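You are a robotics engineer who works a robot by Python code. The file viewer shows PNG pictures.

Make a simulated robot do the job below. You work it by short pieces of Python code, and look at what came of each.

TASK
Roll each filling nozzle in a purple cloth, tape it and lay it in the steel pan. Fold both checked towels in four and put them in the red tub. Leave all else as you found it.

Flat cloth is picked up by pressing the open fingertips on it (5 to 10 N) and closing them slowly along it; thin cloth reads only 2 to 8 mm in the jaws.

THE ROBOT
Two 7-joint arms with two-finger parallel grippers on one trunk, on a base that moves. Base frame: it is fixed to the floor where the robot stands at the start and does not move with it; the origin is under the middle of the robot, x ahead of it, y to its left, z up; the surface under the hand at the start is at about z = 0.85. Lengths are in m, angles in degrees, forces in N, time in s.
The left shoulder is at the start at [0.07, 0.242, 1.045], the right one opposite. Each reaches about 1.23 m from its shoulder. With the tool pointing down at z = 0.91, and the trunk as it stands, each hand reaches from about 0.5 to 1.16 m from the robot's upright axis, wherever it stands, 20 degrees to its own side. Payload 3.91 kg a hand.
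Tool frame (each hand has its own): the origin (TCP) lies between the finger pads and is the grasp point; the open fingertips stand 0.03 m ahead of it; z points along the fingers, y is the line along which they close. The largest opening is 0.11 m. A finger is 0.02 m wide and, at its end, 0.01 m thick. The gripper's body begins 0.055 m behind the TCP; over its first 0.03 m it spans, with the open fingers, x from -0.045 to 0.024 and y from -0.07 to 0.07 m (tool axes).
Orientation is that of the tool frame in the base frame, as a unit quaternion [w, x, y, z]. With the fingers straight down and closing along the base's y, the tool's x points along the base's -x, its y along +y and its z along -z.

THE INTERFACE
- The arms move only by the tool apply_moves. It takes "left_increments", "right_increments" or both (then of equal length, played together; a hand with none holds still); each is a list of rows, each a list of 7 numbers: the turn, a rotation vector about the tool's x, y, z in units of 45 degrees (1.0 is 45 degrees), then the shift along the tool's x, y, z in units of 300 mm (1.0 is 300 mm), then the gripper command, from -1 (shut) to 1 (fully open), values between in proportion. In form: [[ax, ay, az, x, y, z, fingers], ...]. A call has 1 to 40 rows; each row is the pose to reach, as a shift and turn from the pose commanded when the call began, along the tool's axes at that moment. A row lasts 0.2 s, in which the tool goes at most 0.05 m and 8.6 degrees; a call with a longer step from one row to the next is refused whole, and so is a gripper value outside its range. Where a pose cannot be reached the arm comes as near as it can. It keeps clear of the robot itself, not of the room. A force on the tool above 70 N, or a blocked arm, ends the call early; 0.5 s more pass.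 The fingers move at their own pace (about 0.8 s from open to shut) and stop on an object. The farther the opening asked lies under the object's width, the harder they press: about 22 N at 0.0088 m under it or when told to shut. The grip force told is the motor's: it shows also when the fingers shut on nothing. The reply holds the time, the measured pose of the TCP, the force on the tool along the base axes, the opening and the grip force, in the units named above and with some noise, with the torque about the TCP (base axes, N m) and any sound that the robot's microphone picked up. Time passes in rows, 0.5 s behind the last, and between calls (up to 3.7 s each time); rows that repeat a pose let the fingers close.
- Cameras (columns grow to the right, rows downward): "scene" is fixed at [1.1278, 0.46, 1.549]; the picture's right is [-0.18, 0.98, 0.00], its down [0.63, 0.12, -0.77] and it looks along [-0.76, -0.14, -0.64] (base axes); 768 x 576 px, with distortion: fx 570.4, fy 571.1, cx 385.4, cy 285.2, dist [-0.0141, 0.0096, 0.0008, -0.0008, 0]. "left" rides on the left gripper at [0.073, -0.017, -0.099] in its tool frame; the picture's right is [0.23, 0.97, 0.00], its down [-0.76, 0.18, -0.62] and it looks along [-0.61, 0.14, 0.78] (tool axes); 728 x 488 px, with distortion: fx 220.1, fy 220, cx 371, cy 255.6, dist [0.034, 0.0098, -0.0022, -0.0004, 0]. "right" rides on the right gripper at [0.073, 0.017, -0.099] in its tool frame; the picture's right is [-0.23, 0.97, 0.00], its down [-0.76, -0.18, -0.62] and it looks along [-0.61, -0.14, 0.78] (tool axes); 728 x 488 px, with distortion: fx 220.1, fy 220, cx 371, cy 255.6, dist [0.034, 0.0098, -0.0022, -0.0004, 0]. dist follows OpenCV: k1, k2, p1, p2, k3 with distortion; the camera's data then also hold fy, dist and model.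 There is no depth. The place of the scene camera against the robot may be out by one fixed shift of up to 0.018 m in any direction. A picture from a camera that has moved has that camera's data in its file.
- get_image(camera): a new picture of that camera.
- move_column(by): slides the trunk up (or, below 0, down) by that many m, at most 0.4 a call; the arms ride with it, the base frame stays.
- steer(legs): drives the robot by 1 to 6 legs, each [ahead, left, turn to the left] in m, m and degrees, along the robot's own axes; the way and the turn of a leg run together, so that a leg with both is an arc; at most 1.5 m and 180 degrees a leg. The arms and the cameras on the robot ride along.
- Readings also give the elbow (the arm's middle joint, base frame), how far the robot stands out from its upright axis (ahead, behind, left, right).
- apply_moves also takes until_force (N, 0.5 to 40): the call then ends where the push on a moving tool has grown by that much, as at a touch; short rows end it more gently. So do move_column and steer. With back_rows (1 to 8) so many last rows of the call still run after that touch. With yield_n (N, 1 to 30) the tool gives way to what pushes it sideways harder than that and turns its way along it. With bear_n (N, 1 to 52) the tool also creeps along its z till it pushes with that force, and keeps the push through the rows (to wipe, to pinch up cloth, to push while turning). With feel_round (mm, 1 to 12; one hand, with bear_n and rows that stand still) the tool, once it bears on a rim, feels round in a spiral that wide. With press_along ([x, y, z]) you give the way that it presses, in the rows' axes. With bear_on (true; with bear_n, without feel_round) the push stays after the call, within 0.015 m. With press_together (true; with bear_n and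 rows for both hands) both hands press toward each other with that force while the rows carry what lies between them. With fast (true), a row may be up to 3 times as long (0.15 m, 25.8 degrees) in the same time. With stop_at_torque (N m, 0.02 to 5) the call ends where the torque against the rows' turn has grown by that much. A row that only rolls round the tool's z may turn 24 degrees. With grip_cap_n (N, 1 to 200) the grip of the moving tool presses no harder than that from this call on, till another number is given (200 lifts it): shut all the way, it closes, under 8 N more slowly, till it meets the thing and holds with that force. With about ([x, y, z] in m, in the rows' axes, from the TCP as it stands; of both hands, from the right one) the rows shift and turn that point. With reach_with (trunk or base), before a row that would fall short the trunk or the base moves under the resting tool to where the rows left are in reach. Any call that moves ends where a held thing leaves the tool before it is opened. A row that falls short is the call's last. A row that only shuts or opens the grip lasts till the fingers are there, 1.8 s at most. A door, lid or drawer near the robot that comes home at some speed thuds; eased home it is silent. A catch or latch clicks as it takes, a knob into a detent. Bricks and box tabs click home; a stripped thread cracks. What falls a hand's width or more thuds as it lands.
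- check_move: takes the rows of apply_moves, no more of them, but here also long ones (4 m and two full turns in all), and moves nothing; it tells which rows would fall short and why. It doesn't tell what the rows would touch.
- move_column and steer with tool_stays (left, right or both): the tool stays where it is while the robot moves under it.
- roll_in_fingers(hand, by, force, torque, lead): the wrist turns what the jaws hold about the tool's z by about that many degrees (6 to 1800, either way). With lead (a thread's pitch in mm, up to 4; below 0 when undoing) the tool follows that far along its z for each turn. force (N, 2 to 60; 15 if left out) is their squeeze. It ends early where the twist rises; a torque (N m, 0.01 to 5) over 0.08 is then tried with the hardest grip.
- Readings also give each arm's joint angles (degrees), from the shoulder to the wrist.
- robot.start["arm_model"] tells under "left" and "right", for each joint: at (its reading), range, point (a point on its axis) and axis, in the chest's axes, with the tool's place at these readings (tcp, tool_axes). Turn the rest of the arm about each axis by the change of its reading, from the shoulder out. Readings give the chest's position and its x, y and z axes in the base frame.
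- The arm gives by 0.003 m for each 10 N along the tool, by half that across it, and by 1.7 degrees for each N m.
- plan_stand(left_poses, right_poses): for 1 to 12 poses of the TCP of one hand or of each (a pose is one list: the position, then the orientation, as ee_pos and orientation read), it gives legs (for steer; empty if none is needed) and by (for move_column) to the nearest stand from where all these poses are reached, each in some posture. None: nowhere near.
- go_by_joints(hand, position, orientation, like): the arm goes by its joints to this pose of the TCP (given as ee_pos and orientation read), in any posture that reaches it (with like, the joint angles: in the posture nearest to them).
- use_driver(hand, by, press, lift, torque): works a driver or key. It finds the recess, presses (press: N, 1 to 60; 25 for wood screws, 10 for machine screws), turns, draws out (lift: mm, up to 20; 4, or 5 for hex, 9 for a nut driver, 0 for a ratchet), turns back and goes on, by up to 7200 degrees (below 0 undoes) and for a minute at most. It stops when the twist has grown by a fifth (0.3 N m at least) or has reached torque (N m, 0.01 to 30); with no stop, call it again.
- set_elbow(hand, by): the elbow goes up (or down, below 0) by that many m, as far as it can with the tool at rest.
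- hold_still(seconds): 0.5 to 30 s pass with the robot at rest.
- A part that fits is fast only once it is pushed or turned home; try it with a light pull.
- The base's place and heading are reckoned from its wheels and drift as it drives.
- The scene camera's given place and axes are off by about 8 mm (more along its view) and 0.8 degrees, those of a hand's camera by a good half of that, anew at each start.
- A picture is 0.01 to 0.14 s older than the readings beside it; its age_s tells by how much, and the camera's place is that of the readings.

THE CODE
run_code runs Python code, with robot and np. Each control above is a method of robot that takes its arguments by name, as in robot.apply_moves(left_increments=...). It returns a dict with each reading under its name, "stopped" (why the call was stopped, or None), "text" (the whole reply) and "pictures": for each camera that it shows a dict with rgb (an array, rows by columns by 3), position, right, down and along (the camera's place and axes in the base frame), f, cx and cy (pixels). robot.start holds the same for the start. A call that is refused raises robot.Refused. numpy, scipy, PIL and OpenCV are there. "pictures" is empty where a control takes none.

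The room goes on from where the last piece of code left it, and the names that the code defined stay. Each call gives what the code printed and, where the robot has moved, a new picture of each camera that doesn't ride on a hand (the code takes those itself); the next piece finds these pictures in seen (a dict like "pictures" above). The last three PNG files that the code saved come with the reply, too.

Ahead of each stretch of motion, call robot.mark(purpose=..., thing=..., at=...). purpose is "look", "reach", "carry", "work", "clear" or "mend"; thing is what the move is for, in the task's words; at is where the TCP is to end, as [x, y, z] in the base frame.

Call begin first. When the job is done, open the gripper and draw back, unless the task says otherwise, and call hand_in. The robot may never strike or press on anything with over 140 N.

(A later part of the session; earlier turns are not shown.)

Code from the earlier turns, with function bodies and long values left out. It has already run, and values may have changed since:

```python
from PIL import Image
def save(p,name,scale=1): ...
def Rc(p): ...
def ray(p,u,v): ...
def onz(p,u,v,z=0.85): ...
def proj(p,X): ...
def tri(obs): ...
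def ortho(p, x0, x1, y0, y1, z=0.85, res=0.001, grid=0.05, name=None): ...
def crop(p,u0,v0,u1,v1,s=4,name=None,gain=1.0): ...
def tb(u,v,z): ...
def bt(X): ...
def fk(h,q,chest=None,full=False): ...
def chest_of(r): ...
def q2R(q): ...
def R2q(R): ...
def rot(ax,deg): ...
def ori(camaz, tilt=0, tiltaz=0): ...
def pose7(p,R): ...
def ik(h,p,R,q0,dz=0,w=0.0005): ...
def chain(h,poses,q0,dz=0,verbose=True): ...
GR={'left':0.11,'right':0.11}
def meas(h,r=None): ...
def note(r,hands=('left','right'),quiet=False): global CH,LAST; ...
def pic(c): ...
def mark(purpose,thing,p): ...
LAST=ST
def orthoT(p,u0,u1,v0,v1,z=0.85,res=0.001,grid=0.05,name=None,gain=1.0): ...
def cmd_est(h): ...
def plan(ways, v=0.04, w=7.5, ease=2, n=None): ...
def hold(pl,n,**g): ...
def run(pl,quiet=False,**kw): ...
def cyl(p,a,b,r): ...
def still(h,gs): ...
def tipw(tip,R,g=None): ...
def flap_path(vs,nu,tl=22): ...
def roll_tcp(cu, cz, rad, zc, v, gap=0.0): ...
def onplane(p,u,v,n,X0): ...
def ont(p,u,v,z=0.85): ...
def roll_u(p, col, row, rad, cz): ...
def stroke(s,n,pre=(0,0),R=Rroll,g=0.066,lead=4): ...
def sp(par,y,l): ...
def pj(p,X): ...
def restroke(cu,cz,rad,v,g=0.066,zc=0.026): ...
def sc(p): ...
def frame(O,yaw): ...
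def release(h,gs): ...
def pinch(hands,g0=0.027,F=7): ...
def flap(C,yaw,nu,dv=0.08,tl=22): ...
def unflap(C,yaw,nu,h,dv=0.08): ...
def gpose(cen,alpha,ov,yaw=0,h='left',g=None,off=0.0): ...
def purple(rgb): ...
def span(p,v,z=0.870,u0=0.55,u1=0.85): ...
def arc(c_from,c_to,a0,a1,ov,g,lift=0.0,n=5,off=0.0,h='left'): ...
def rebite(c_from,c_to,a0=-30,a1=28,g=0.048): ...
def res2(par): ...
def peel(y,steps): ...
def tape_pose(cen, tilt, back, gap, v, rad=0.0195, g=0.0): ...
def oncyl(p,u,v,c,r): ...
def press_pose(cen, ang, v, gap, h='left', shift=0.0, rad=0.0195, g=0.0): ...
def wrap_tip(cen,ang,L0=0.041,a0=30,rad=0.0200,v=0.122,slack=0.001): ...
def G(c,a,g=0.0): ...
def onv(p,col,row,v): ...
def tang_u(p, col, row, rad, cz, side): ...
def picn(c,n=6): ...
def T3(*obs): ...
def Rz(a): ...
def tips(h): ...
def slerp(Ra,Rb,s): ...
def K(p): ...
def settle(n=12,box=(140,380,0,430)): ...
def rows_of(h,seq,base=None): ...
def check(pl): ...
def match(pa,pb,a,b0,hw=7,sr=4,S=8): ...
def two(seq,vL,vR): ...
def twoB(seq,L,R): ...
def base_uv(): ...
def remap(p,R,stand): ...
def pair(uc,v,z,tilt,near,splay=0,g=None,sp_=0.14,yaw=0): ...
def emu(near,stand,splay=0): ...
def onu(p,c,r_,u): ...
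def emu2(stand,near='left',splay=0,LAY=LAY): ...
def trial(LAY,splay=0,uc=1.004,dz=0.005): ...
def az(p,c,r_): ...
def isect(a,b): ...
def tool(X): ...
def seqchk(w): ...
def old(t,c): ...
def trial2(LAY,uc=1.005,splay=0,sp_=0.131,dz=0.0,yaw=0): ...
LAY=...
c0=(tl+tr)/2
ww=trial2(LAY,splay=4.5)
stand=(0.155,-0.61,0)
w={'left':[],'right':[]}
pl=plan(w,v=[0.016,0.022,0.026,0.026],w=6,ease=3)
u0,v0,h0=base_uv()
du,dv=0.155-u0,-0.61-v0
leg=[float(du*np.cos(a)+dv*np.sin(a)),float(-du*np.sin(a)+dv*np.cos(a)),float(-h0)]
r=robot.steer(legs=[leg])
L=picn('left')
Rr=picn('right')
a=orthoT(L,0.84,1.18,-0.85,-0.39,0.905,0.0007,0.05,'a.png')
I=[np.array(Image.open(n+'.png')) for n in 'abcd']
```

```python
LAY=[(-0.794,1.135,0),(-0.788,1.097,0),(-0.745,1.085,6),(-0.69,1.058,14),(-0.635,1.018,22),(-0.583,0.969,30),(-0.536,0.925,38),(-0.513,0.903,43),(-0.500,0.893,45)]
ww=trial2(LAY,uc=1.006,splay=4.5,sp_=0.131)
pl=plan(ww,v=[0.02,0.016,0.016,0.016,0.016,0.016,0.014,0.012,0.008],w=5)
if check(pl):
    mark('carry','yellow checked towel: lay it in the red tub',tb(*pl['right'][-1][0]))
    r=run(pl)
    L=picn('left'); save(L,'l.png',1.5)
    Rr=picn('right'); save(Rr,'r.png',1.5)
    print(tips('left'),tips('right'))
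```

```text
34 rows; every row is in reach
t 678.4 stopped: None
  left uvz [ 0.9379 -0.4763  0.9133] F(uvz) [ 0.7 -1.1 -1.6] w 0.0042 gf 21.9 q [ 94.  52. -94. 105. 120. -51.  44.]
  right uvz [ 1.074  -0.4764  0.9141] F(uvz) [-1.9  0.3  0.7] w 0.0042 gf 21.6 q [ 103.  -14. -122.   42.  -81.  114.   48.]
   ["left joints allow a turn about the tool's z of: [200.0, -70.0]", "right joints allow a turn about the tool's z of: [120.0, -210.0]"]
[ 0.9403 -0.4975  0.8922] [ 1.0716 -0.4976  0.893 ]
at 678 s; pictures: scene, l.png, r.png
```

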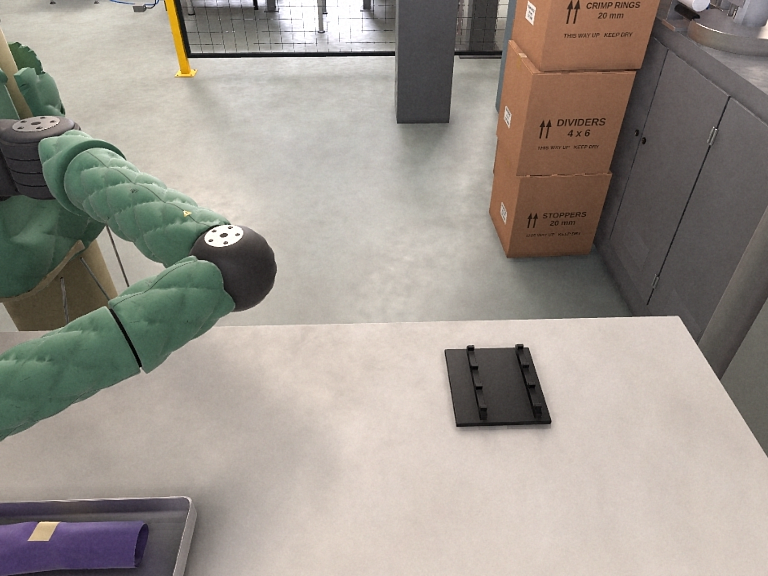

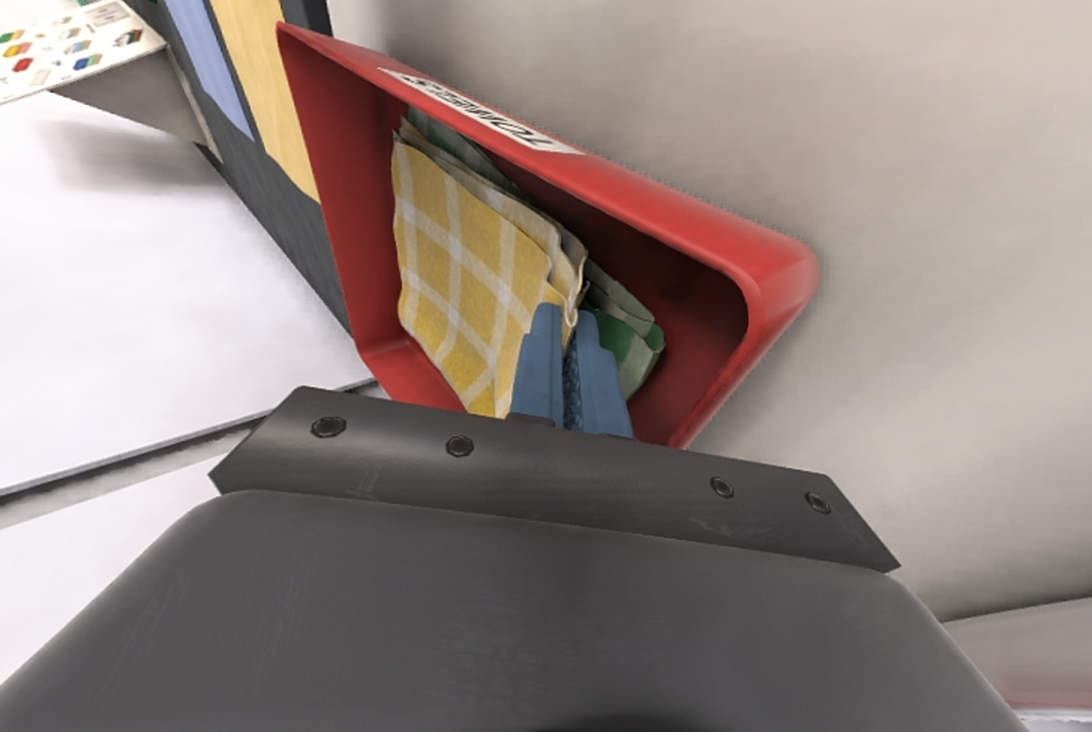

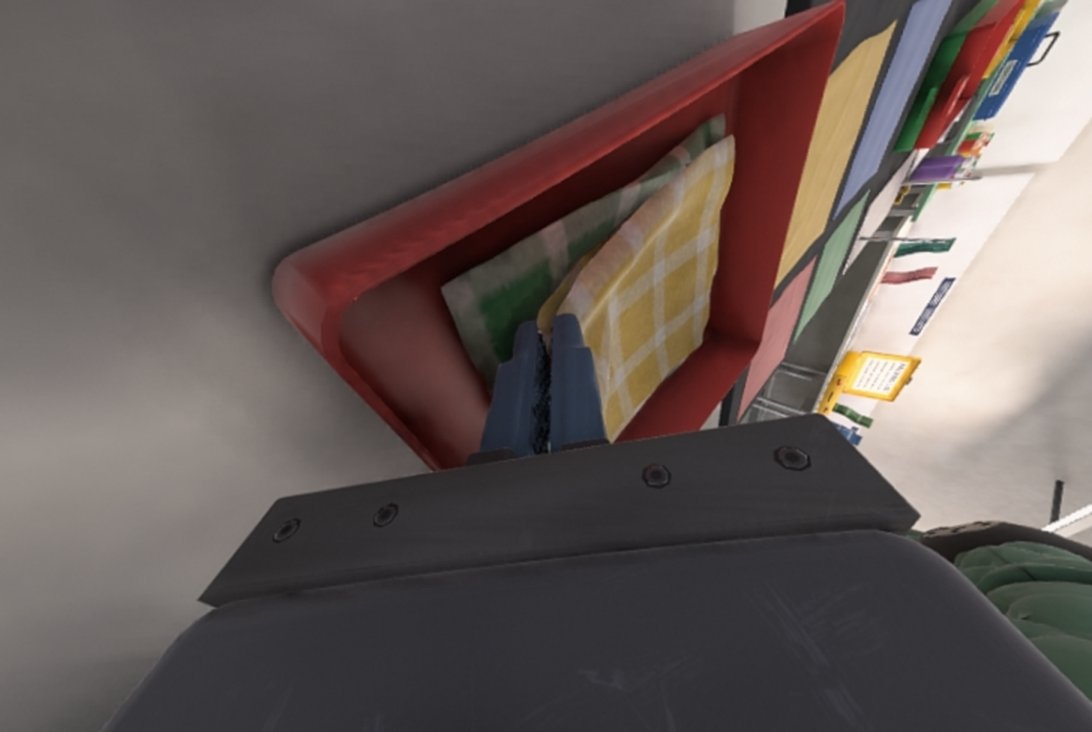

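```python
crop(L,230,50,470,290,5,'l.png',gain=1.4); crop(Rr,280,50,520,300,5,'r.png',gain=1.6)
print('near corners',ont(L,263,90,0.868),ont(L,268,80,0.866),'far',ont(Rr,489,91,0.875),ont(Rr,484,77,0.862))
print('green fold',ont(Rr,295,192,0.864),ont(L,441,232,0.864))
```

```text
near corners [ 0.9146 -0.6905  0.868 ] [ 0.9047 -0.6822  0.866 ] far [ 1.0936 -0.6947  0.875 ] [ 1.1023 -0.7094  0.862 ]
green fold [ 1.1045 -0.4703  0.864 ] [ 0.9311 -0.4615  0.864 ]
at 678 s; pictures: l.png, r.png
```

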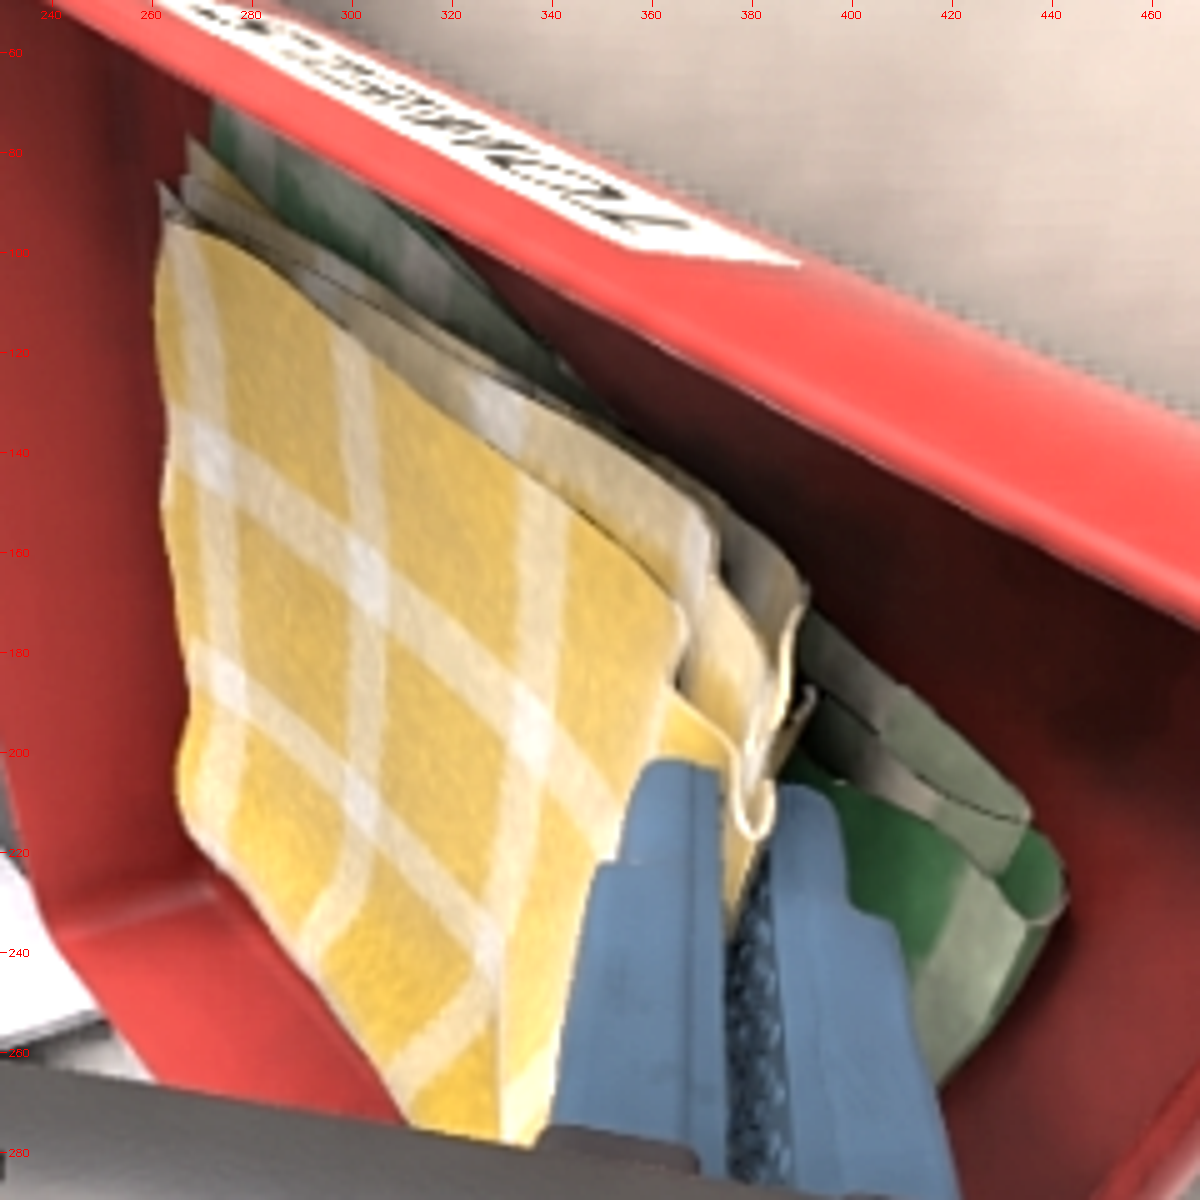

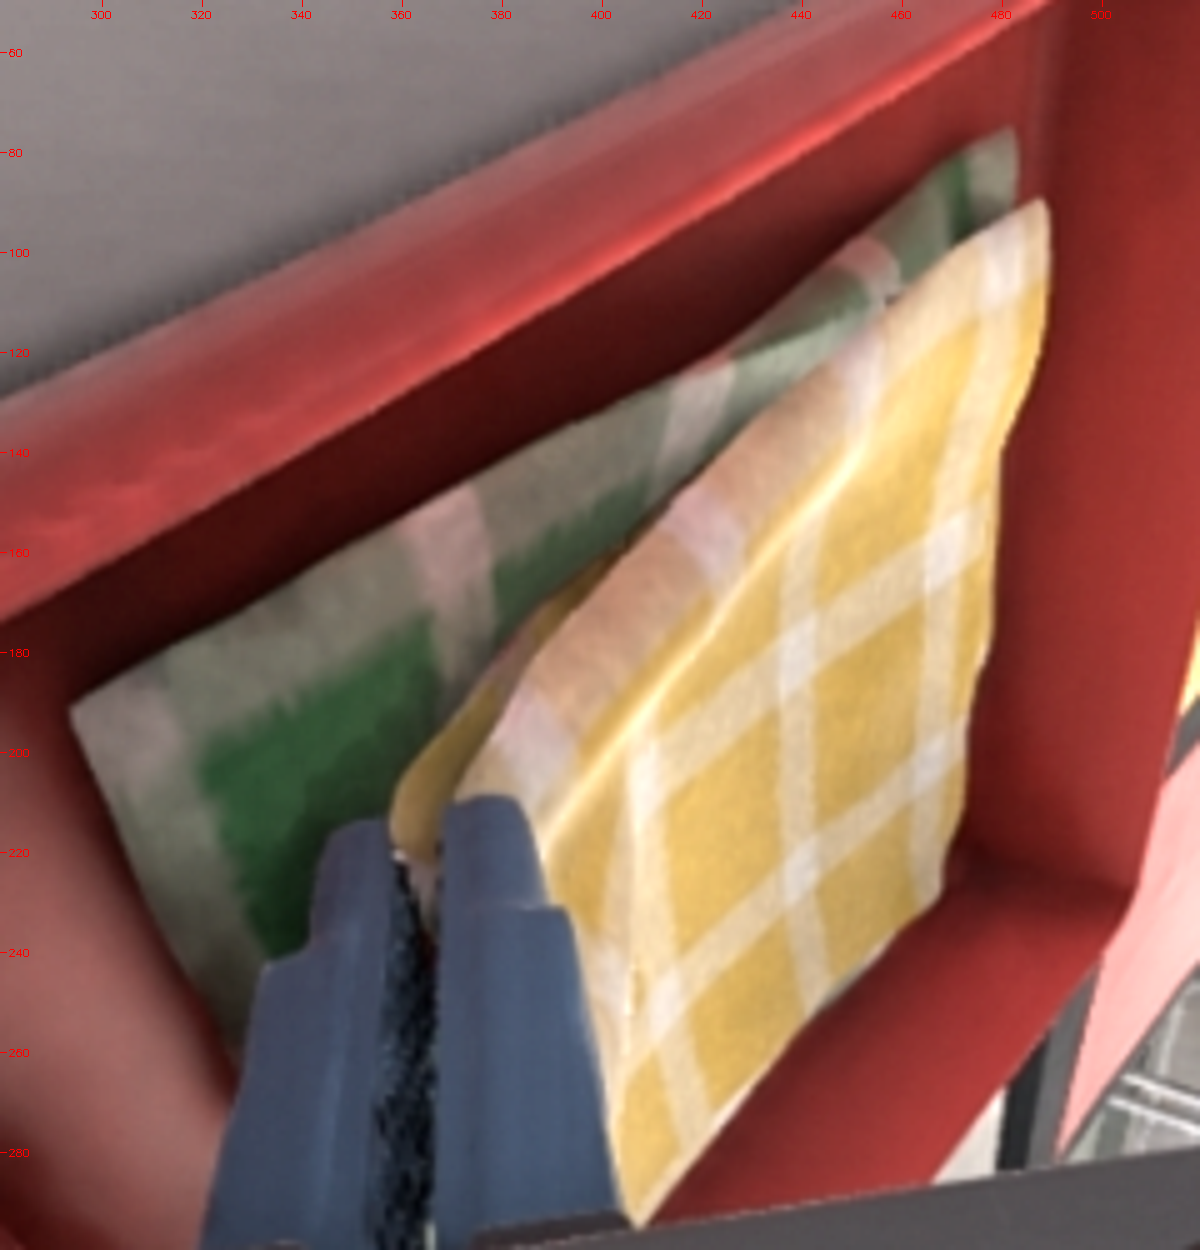

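```python
OUT=[(-0.4975,0.8925,45,0.018),(-0.468,0.919,45,0.02),(-0.452,0.955,38,0.03),(-0.475,1.075,8,0.06)]
ww=trial2(OUT,uc=1.006,splay=4.5,sp_=0.131)
first={h:(bt(cmd_est(h)[0]),cmd_est(h)[1],0.018) for h in ww}
GRs=dict(GR); GR['left']=GR['right']=0.018
pl2=plan({h:x[1:] for h,x in ww.items()},v=[0.011,0.02,0.035],w=6.5,ease=1)
GR.update(GRs)
pl={h:[first[h]]*2+pl2[h] for h in ww}
if check(pl):
    mark('clear','yellow checked towel: let go in the red tub',tb(*pl['right'][-1][0]))
    r=run(pl)
    L=picn('left'); save(L,'l.png',1.5)
    Rr=picn('right'); save(Rr,'r.png',1.5)
    print(tips('left'),tips('right'))
```

```text
14 rows; every row is in reach
t 687.5 stopped: None
  left uvz [ 0.9382 -0.4754  1.1043] F(uvz) [-0.5  0.  -0.8] w 0.0599 gf 0.0 q [116.  40. -99.  98. 111. -86.  57.]
  right uvz [ 1.073  -0.4733  1.1043] F(uvz) [-0.1  0.   0.5] w 0.0599 gf 0.1 q [ 113.   -1. -105.   50.  -65.  102.   50.]
   ["left joints allow a turn about the tool's z of: [230.0, -120.0]", "right joints allow a turn about the tool's z of: [130.0, -220.0]"]
[ 0.9406 -0.4794  1.0747] [ 1.0708 -0.4774  1.0747]
at 687 s; pictures: scene, l.png, r.png
```

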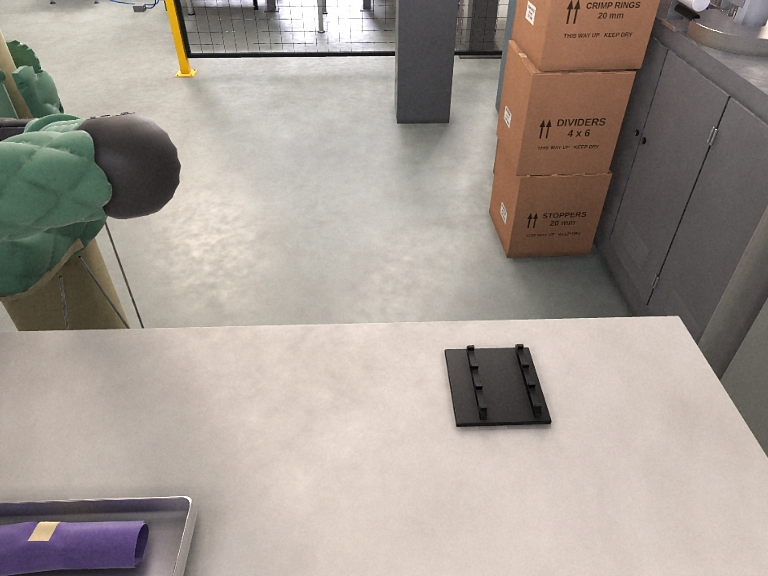

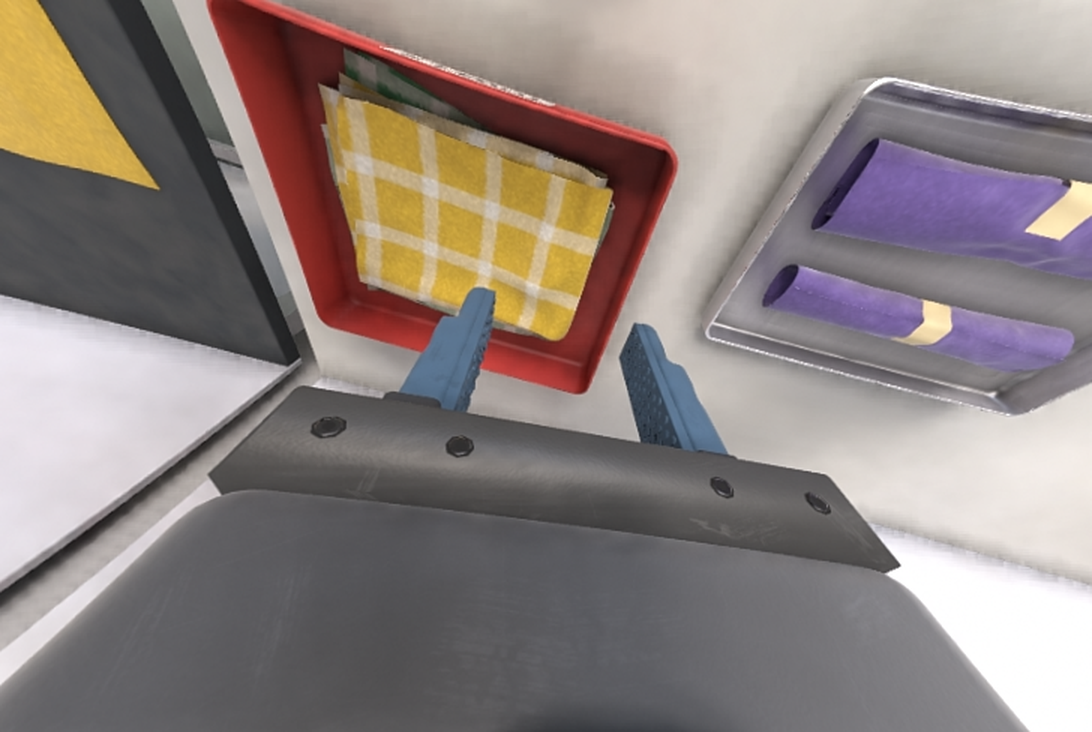

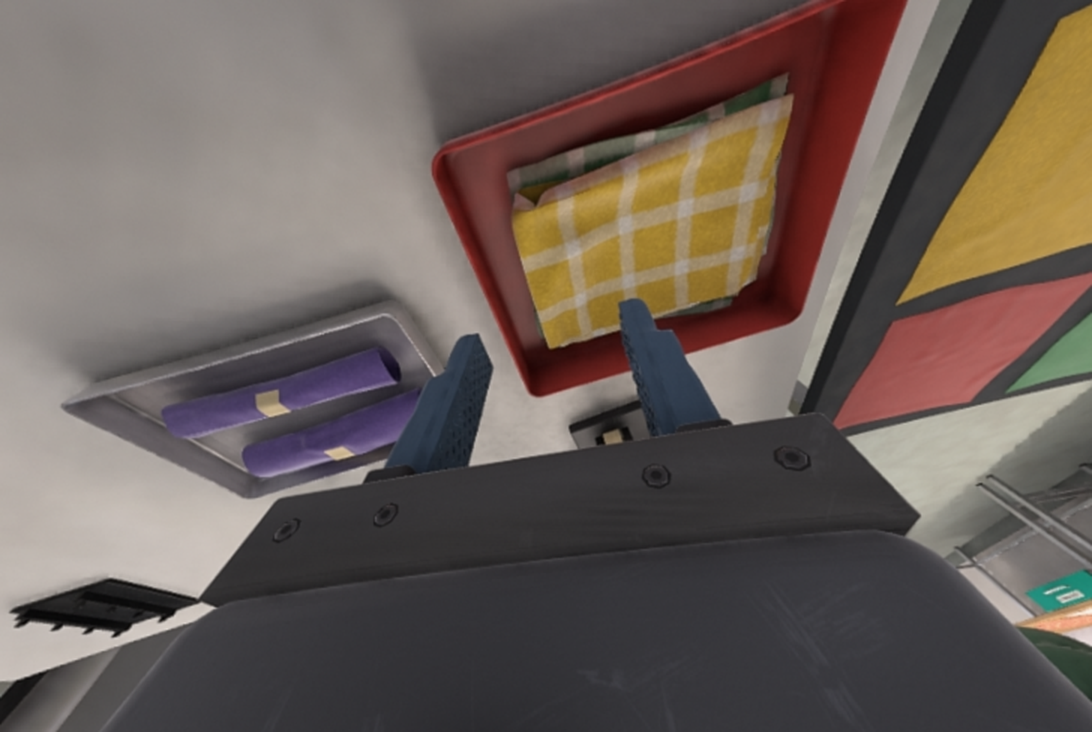

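```python
orthoT(L,0.84,1.18,-0.8,-0.39,0.868,0.0006,0.05,'a.png'); orthoT(Rr,0.84,1.18,-0.8,-0.39,0.868,0.0006,0.05,'b.png',gain=1.5)
I=[np.array(Image.open(n+'.png')) for n in 'ab']
Image.fromarray(np.hstack(I)).save('s.png')
crop(L,190,20,440,250,5,'l.png'); crop(Rr,320,30,550,250,5,'r.png',gain=1.5)
```

```text
at 687 s; pictures: s.png, l.png, r.png
```

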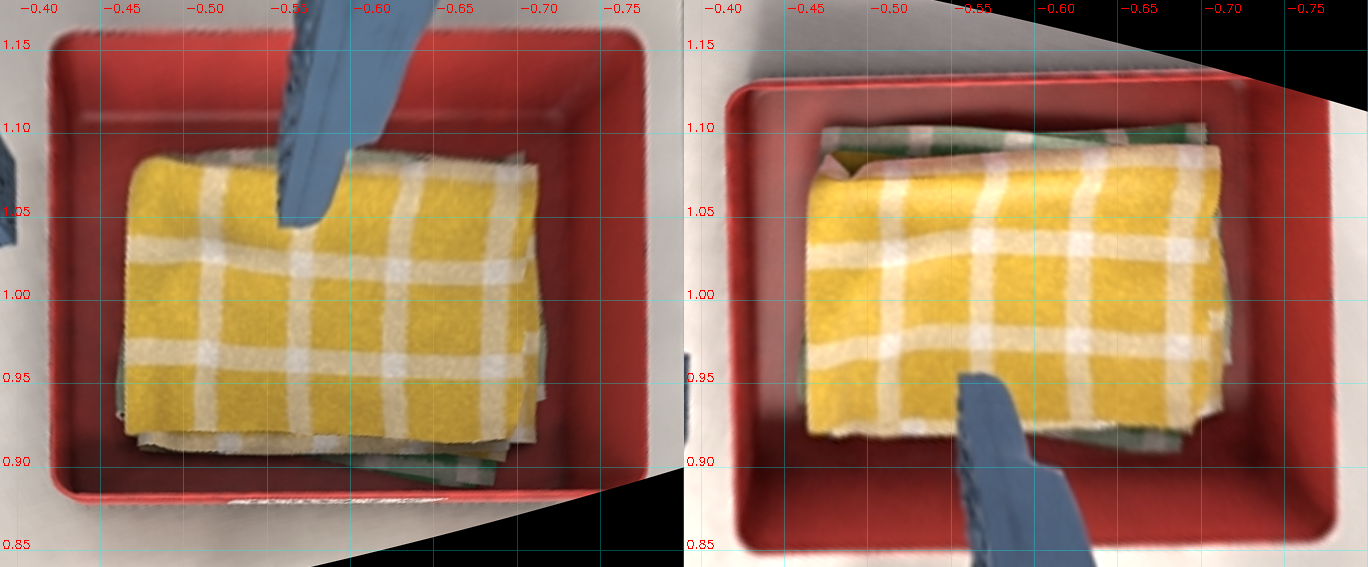

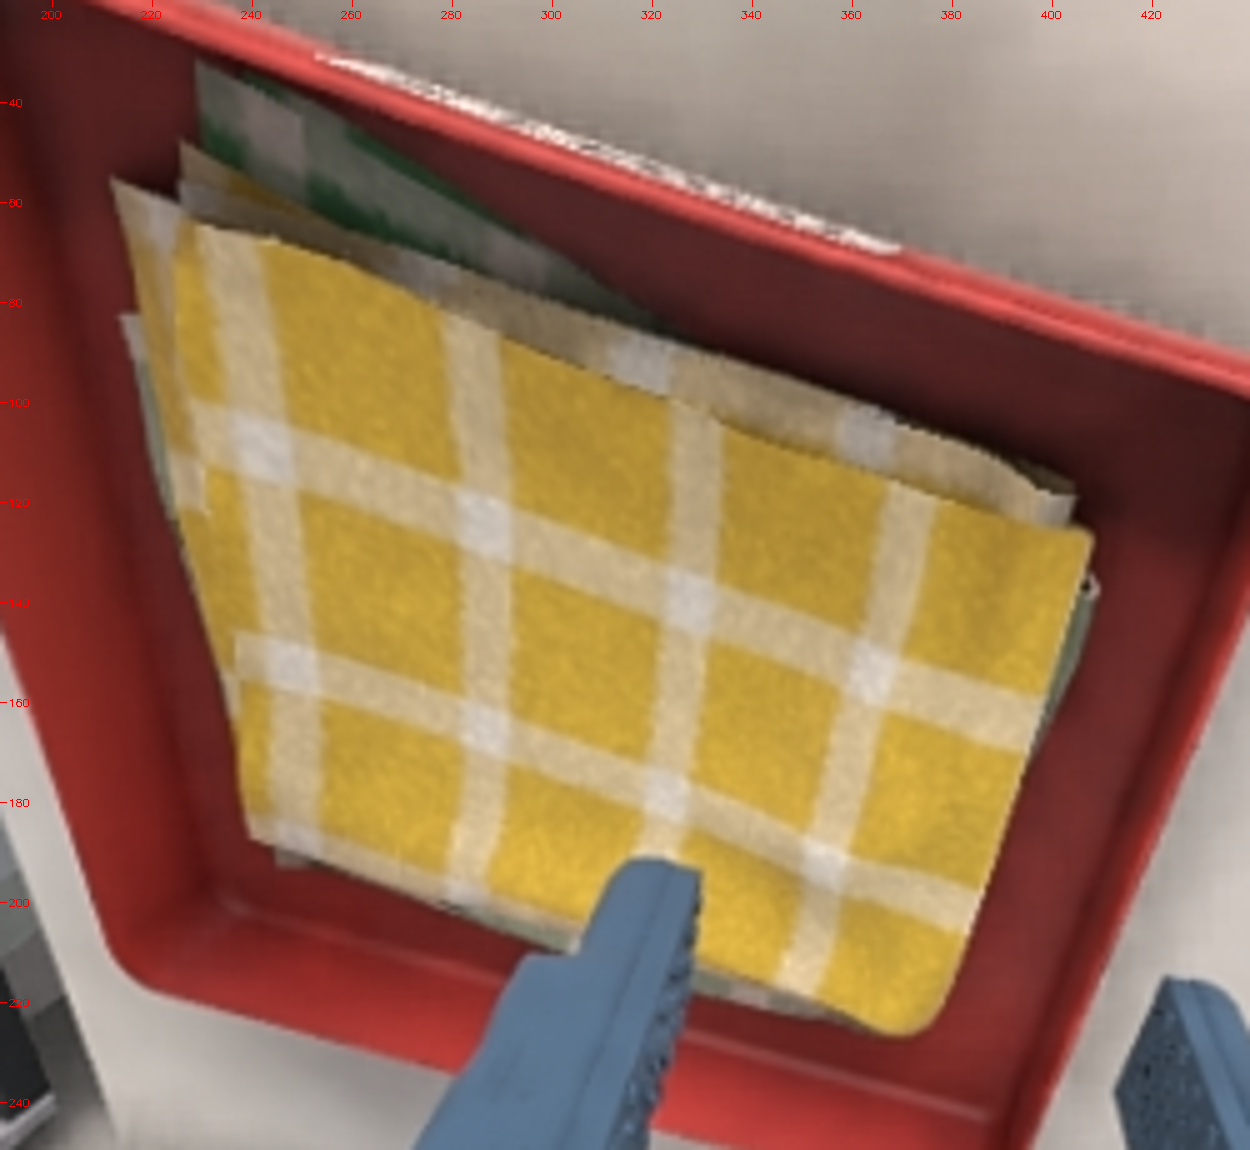

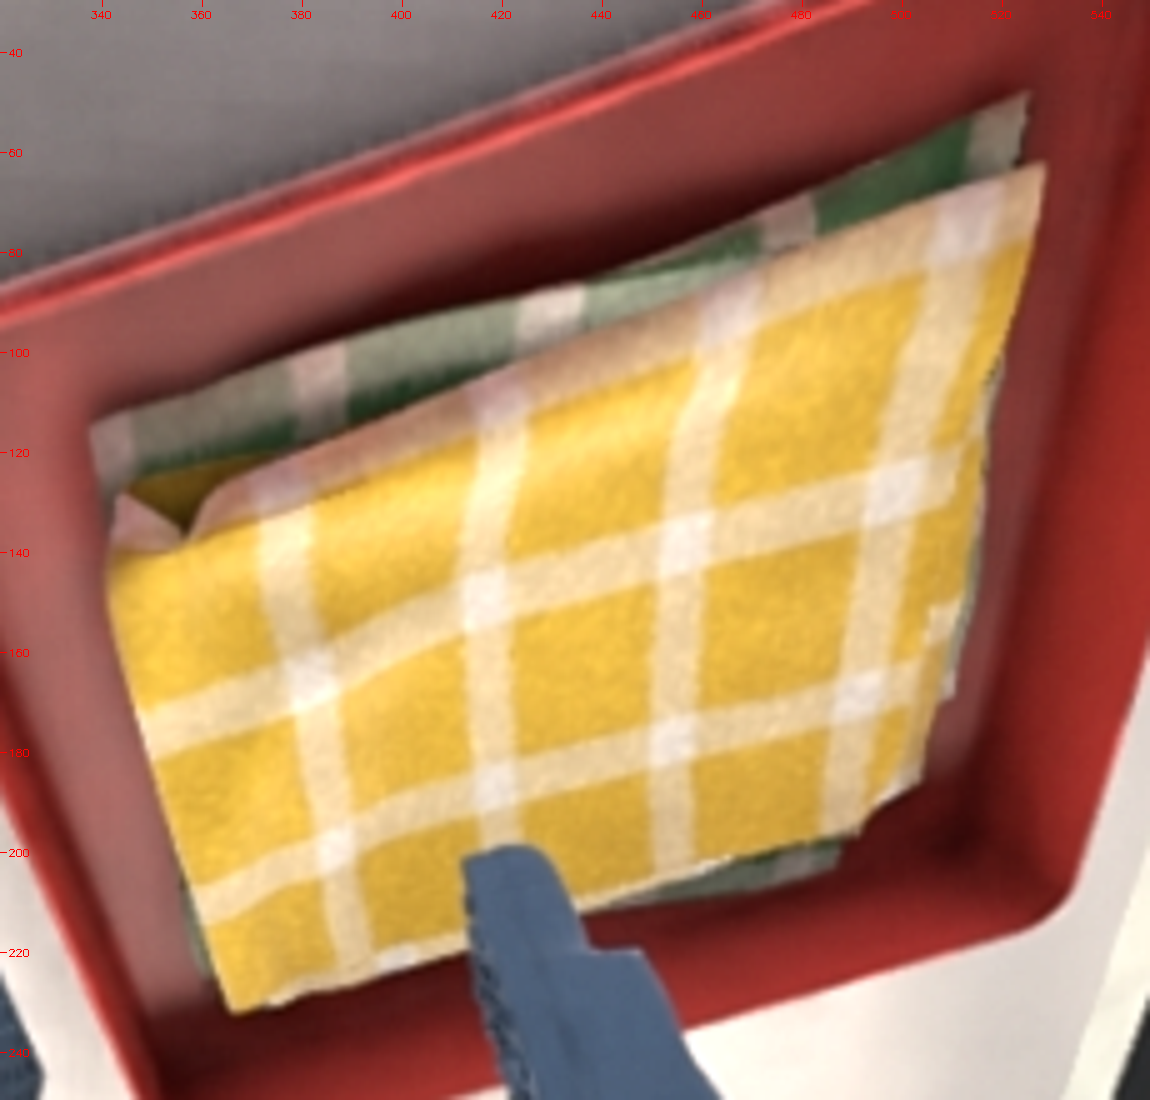

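```python
w={'left':[tipw((0.80,-0.36,1.14),ori(165),0.1)],'right':[tipw((0.86,-0.80,1.14),ori(-40),0.1)]}
pl=plan(w,v=0.035,w=6)
if check(pl):
    mark('clear','hands back from the red tub',tb(*pl['right'][-1][0]))
    r=run(pl)
    S=picn('scene'); L=picn('left'); save(L,'l.png',1.5)
    Rr=picn('right'); save(Rr,'r.png',1.5)
    print(tips('left'),tips('right'))
```

```text
14 rows; every row is in reach
t 690.9 stopped: None
  left uvz [ 0.8005 -0.36    1.1696] F(uvz) [-0.7 -0.3 -0.7] w 0.1 gf 0.0 q [ 124.   54.  -97.  111.  116. -102.   43.]
  right uvz [ 0.8593 -0.8003  1.1708] F(uvz) [ 0.1 -0.1  0.2] w 0.1 gf 0.1 q [ 131.   43. -108.  104.  -60.   94.   98.]
   ["left joints allow a turn about the tool's z of: [220.0, -140.0]", "right joints allow a turn about the tool's z of: [90.0, -270.0]"]
[ 0.8006 -0.3601  1.1396] [ 0.8591 -0.8004  1.1408]
at 691 s; pictures: scene, l.png, r.png
```

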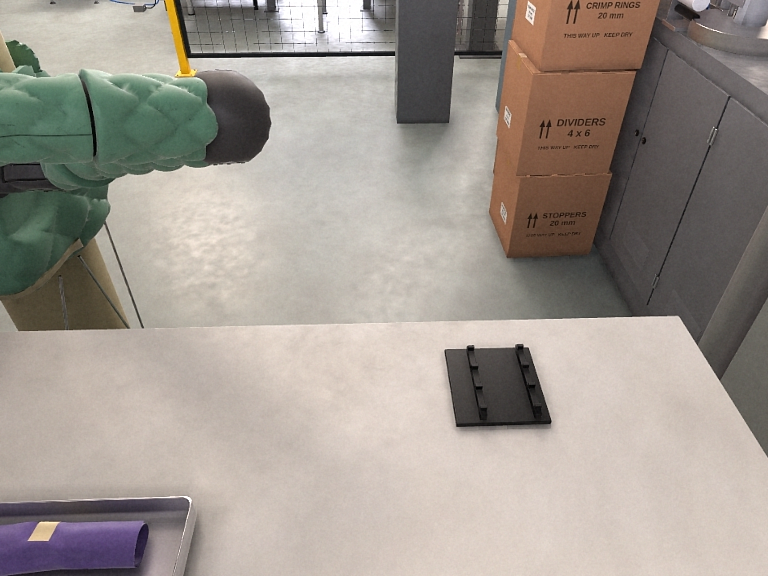

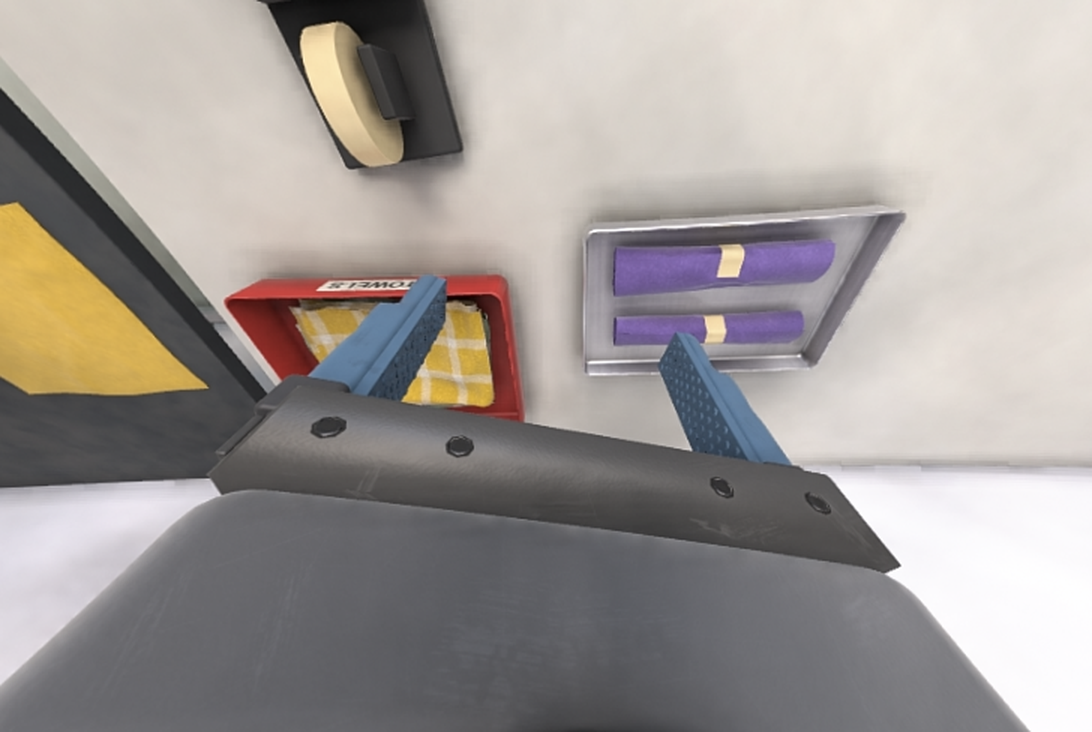

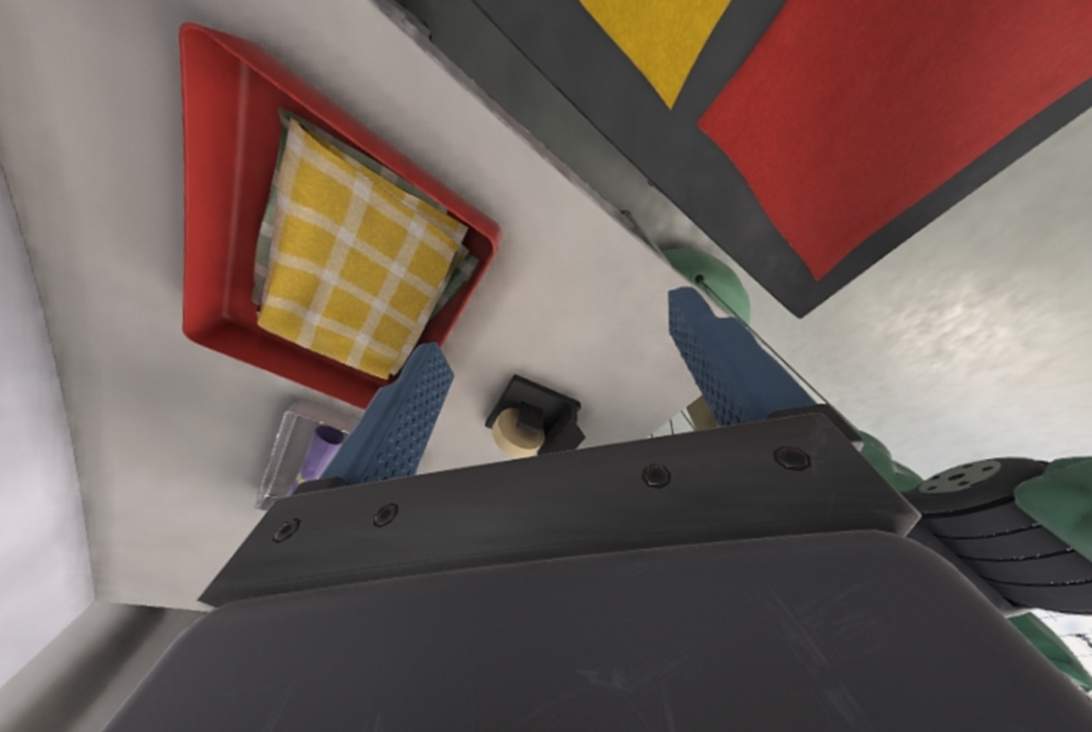

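```python
s0=robot.start['pictures']['scene']['rgb']
Image.fromarray(np.hstack([s0,S['rgb']])).save('s.png')
crop(L,380,120,620,260,5,'l.png')
```

```text
at 691 s; pictures: s.png, l.png
```

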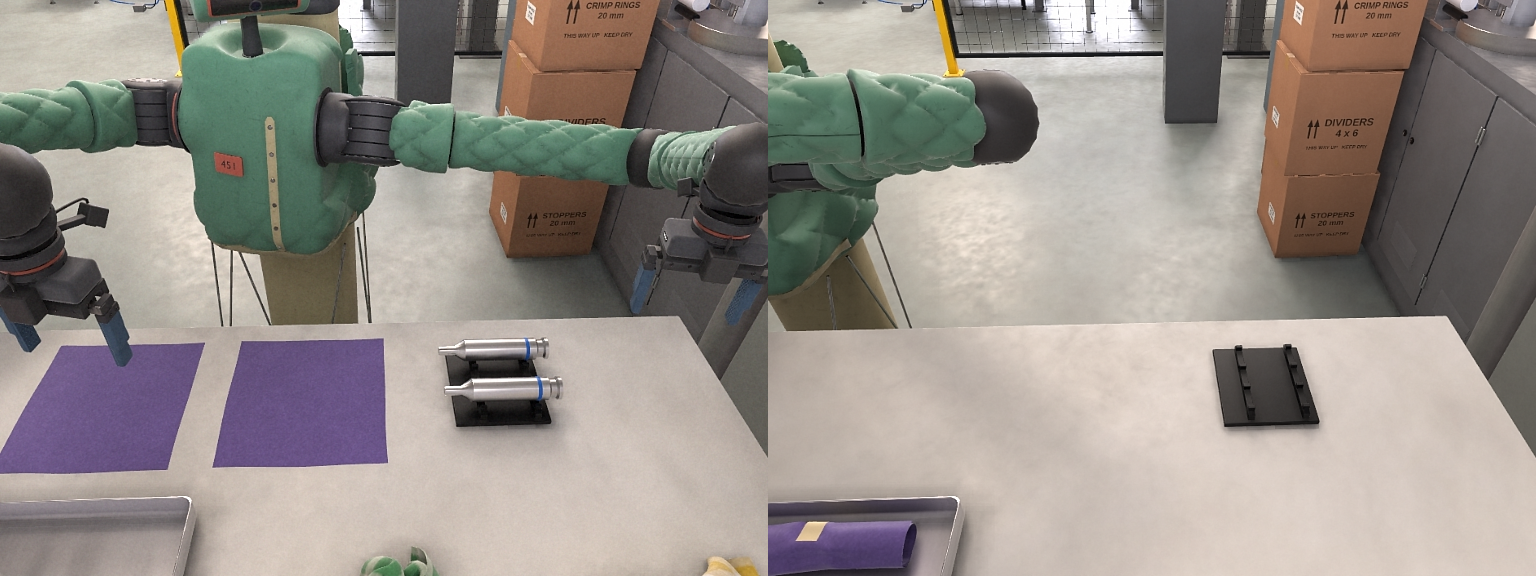

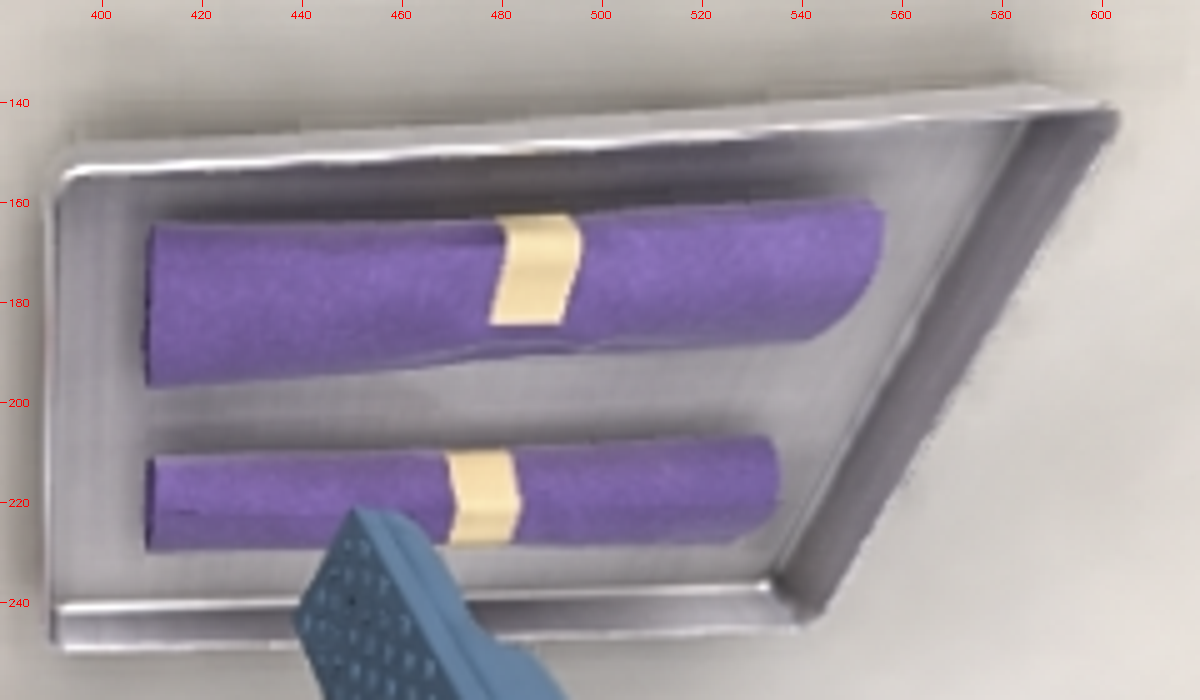

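Request:
hand_in()

```text
Handed in.
```

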